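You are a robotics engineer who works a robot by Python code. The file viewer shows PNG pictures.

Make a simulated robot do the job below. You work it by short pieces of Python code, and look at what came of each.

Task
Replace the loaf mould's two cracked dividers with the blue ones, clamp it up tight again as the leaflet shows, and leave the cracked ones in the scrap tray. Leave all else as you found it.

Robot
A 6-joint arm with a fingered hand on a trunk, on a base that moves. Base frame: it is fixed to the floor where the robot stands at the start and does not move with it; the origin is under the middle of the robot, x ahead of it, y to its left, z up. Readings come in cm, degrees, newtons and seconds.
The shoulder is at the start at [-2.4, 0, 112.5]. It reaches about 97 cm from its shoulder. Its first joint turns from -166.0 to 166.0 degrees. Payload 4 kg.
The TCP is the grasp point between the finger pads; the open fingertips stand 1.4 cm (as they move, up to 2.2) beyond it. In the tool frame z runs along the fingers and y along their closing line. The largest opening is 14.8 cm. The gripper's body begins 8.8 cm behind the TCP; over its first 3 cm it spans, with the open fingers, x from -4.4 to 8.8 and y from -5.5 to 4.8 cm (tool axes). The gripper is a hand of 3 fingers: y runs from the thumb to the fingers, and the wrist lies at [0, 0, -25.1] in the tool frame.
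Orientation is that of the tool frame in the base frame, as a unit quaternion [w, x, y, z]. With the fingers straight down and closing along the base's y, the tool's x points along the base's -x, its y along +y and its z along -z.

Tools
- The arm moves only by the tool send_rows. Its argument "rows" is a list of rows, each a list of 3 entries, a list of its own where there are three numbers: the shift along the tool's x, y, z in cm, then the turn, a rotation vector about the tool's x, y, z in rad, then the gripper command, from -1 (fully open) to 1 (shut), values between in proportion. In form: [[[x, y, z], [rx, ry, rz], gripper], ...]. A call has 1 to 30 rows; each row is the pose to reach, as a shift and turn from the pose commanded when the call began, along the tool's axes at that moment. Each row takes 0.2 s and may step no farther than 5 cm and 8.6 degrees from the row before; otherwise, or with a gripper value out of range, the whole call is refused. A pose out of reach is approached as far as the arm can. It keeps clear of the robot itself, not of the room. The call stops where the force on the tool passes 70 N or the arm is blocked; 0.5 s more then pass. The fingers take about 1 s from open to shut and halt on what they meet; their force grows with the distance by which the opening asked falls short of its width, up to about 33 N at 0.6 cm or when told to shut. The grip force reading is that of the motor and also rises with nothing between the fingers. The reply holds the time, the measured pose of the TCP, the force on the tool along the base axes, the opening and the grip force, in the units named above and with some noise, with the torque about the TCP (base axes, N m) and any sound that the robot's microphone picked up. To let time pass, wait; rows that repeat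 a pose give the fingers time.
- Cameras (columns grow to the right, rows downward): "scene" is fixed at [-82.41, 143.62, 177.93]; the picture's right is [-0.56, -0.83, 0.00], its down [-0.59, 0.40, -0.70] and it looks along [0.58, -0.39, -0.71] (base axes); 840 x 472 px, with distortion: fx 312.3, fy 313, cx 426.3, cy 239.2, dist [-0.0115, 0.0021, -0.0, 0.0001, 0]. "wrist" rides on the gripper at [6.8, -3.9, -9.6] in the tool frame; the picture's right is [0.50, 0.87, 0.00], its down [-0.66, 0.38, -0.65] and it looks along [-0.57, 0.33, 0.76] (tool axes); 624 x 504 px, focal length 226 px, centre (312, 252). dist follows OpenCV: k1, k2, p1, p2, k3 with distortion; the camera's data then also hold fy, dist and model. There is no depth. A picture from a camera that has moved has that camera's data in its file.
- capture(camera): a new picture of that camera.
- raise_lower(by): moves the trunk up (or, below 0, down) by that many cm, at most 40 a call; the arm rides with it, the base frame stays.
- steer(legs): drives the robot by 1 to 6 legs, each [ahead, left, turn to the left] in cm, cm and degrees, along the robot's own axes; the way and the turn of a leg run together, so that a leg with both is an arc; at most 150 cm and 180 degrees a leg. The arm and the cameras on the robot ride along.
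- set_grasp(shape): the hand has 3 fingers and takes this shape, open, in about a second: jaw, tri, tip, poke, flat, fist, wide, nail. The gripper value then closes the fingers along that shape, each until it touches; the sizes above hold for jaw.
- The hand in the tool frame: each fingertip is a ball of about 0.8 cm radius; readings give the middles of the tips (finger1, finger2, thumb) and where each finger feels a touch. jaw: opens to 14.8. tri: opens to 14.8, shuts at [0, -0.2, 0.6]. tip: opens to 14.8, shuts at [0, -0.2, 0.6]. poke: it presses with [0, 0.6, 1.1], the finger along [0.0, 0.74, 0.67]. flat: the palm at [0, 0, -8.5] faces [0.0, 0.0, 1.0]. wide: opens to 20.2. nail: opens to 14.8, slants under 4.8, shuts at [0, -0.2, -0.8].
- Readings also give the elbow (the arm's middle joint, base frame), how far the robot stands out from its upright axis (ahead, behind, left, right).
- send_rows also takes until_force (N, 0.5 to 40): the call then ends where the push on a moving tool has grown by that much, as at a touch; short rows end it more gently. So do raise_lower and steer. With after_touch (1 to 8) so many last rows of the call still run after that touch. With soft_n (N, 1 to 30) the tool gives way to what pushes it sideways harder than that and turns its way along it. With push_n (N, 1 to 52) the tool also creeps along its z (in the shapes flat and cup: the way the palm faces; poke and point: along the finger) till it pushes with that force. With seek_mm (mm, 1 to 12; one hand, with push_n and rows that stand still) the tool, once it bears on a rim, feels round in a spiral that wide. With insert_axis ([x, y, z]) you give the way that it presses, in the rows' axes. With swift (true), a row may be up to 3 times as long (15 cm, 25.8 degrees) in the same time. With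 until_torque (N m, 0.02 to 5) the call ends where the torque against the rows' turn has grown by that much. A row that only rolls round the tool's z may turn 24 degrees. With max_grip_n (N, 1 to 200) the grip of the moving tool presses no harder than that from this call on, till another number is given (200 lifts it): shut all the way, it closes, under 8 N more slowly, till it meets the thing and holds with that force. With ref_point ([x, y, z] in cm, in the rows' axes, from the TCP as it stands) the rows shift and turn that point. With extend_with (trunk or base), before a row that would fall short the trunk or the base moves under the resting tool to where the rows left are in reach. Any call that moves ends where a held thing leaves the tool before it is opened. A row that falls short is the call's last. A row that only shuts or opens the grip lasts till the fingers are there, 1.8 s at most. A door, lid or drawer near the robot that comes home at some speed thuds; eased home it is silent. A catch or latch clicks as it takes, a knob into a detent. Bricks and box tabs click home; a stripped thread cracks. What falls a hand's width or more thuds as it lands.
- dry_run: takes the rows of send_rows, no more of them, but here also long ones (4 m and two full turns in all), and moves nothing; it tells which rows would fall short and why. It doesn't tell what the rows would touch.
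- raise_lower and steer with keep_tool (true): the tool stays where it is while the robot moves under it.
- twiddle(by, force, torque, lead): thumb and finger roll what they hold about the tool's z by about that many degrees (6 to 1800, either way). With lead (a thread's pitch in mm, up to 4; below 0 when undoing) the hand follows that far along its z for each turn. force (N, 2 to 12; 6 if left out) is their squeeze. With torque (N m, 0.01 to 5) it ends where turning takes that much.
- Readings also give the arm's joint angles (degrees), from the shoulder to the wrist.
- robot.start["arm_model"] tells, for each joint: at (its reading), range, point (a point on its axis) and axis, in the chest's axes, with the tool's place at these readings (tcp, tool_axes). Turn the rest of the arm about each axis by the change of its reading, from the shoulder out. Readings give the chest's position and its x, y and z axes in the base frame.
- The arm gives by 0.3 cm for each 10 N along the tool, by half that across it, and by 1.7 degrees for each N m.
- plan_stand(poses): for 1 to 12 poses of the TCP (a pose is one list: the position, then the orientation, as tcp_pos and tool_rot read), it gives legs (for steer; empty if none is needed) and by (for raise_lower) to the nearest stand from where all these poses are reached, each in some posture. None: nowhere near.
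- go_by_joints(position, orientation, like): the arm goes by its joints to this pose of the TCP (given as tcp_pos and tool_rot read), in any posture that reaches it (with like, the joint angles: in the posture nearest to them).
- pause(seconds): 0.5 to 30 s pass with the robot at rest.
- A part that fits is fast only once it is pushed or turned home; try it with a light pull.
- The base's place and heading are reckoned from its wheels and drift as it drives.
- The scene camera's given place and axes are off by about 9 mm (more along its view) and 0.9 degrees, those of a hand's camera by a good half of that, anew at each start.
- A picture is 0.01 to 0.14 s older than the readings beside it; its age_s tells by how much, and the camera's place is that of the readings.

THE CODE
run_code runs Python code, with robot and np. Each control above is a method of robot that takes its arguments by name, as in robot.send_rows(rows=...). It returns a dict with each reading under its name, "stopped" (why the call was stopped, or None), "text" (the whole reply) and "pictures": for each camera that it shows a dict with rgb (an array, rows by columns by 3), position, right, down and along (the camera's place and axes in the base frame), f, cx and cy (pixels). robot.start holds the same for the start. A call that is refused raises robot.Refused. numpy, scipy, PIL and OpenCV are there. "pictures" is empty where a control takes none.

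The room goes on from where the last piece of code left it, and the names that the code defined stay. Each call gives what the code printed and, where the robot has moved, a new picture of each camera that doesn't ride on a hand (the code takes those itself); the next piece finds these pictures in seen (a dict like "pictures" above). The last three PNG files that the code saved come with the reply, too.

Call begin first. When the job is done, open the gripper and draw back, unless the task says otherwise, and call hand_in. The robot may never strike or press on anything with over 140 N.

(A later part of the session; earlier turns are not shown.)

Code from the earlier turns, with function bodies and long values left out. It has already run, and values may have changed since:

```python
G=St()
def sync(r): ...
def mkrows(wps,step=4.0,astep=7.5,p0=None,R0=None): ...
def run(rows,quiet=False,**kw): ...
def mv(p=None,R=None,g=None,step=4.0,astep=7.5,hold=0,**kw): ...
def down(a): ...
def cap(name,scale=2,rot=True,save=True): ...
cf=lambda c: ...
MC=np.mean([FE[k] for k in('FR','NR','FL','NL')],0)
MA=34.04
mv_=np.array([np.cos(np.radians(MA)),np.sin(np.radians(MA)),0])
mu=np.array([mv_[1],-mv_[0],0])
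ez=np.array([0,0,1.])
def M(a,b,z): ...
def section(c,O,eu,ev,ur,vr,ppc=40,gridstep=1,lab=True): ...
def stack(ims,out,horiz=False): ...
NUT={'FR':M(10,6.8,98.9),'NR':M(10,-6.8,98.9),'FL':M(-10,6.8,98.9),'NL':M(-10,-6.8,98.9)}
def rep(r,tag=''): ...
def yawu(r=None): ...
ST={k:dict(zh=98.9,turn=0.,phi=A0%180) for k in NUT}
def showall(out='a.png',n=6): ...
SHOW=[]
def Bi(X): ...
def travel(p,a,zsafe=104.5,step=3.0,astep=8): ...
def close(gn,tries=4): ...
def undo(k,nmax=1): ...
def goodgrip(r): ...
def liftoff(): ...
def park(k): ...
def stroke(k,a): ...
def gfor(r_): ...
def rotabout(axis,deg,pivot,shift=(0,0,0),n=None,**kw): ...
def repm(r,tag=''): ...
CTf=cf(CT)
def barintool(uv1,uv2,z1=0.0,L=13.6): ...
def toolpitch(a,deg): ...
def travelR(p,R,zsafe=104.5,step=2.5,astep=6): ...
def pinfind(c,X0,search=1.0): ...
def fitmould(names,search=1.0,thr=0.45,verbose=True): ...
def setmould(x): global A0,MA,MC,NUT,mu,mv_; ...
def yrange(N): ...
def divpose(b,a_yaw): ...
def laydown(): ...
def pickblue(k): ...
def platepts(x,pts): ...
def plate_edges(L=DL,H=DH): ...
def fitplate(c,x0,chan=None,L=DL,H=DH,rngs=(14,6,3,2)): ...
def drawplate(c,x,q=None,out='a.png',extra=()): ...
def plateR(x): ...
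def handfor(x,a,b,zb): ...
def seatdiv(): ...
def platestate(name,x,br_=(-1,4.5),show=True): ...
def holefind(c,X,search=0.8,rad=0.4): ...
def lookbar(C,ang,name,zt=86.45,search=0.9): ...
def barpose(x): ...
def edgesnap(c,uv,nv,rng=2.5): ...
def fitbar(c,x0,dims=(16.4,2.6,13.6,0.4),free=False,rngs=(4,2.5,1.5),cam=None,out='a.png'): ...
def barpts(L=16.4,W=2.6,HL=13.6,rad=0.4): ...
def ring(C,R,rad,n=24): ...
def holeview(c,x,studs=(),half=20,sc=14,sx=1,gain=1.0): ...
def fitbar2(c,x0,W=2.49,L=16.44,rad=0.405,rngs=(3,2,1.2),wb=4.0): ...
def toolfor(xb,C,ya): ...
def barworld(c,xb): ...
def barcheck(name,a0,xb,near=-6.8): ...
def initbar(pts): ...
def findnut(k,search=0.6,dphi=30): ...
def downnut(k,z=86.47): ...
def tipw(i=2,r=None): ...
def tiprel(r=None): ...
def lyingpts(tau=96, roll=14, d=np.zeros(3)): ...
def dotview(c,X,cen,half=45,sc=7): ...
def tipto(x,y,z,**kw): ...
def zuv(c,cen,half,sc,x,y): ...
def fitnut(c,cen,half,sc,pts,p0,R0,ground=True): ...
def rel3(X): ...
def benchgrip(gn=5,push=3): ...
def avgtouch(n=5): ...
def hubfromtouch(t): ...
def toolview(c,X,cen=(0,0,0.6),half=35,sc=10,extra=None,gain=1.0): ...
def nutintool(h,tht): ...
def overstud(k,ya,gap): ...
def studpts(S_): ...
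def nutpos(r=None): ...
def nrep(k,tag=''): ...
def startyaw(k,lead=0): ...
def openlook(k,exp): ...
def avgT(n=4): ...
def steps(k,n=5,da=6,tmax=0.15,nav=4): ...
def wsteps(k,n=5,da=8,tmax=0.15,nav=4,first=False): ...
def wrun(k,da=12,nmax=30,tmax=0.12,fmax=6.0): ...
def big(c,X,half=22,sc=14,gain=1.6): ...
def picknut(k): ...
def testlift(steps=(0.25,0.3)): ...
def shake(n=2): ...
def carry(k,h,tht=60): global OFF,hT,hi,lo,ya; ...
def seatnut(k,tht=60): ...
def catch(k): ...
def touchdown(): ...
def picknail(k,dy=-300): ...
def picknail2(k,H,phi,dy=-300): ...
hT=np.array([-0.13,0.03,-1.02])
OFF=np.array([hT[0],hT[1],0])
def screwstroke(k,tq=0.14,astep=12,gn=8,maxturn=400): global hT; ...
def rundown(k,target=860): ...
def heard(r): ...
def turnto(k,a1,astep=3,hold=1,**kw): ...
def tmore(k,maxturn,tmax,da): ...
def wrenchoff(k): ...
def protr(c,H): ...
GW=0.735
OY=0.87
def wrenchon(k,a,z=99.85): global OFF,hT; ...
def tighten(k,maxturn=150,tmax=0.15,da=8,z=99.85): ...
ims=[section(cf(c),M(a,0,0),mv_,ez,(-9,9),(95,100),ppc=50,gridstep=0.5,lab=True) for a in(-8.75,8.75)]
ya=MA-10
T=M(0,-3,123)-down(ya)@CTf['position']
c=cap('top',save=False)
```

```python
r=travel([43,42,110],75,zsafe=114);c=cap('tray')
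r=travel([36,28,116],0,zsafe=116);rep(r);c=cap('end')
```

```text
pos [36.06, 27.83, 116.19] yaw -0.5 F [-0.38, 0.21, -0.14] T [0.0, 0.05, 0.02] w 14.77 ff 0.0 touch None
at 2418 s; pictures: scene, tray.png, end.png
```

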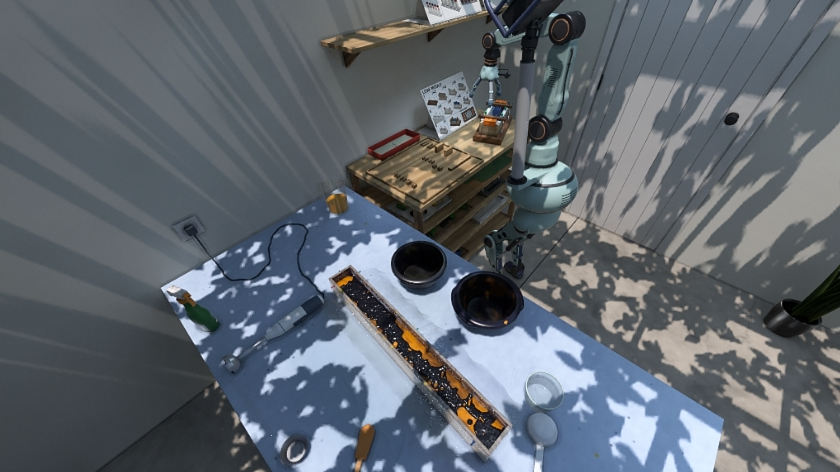

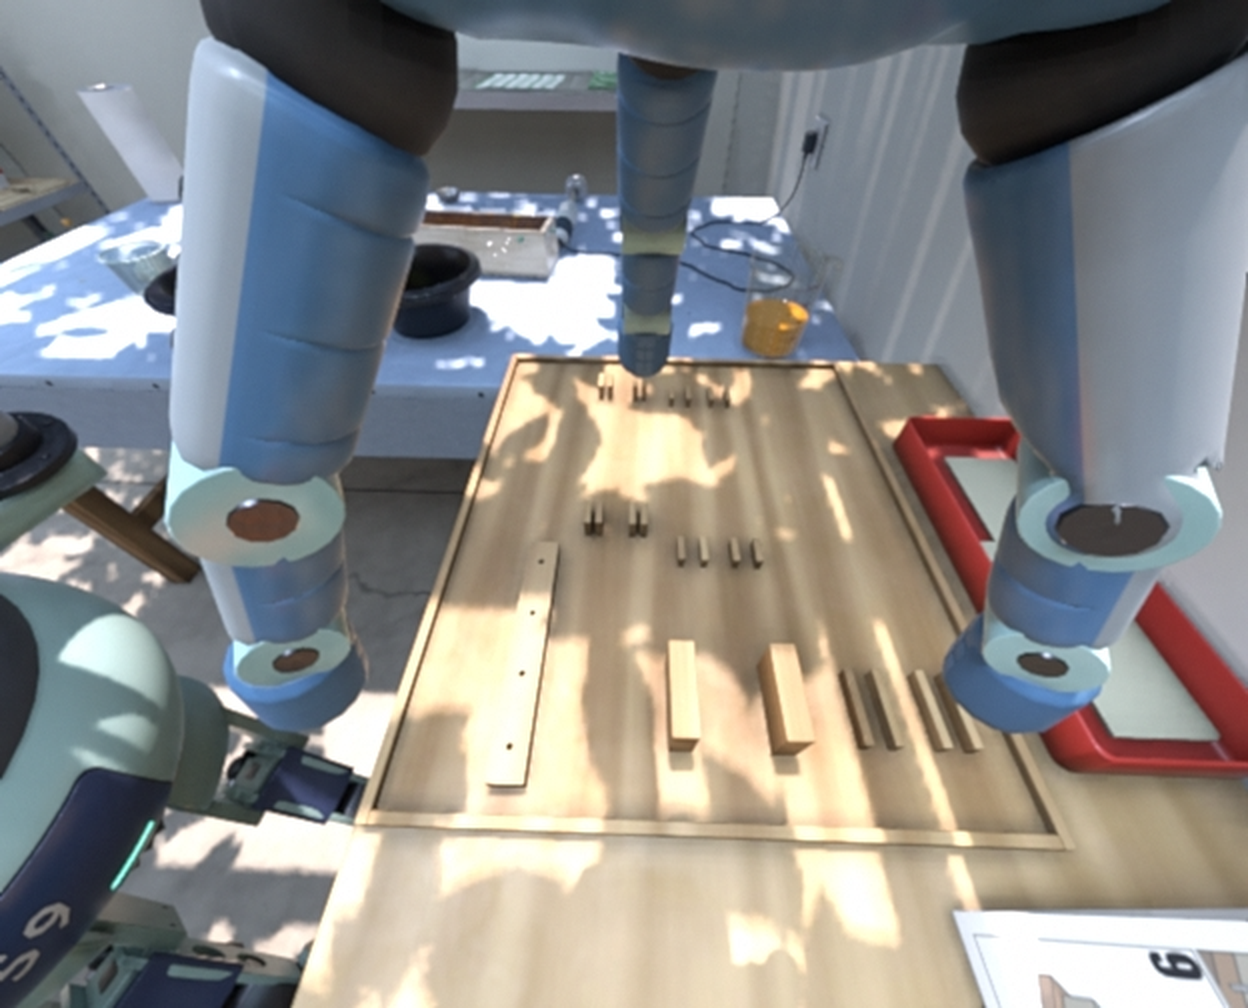

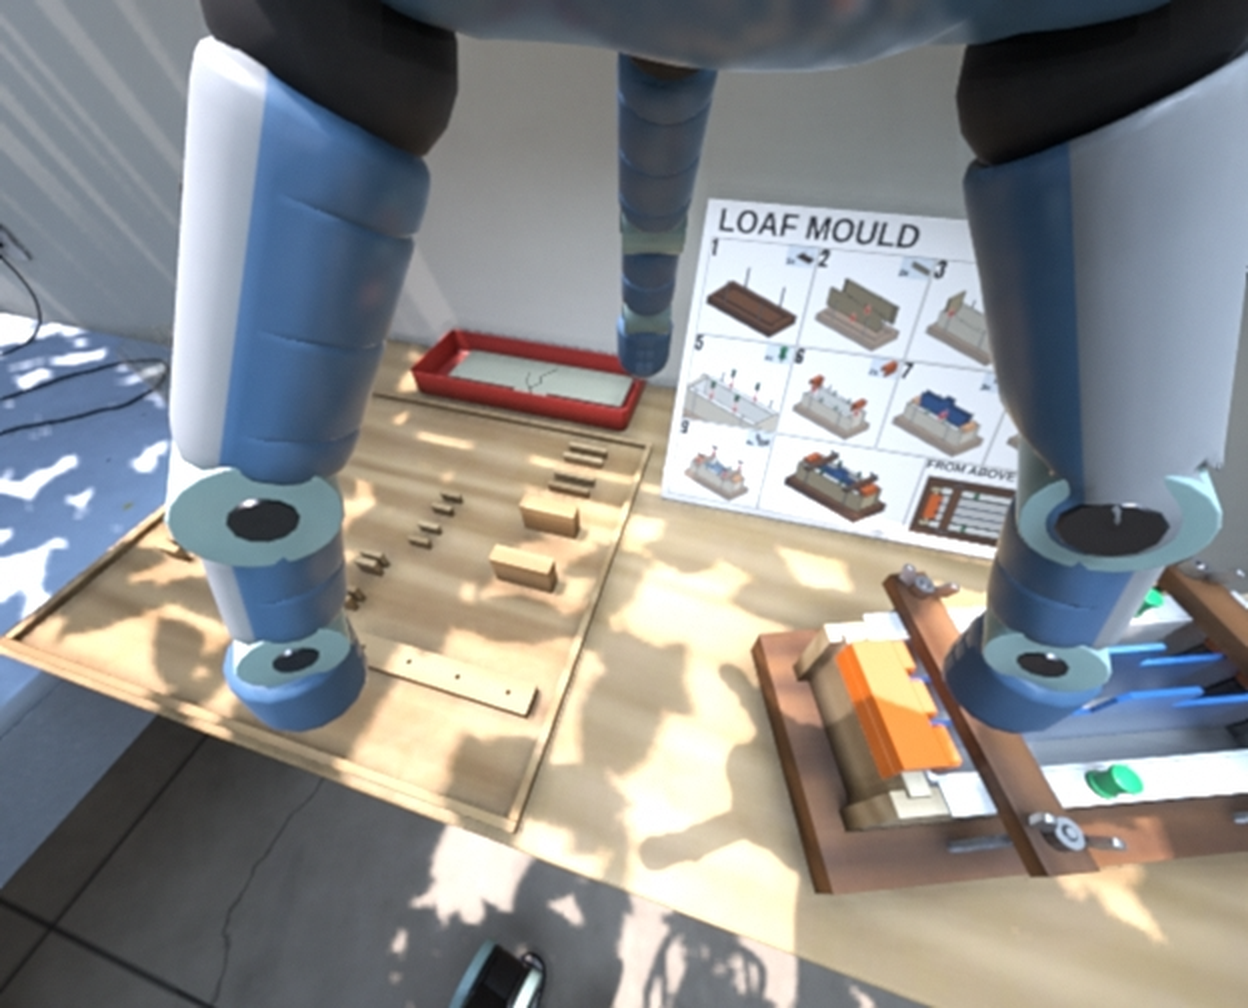

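Request:
hand_in()

```text
Handed in.
```

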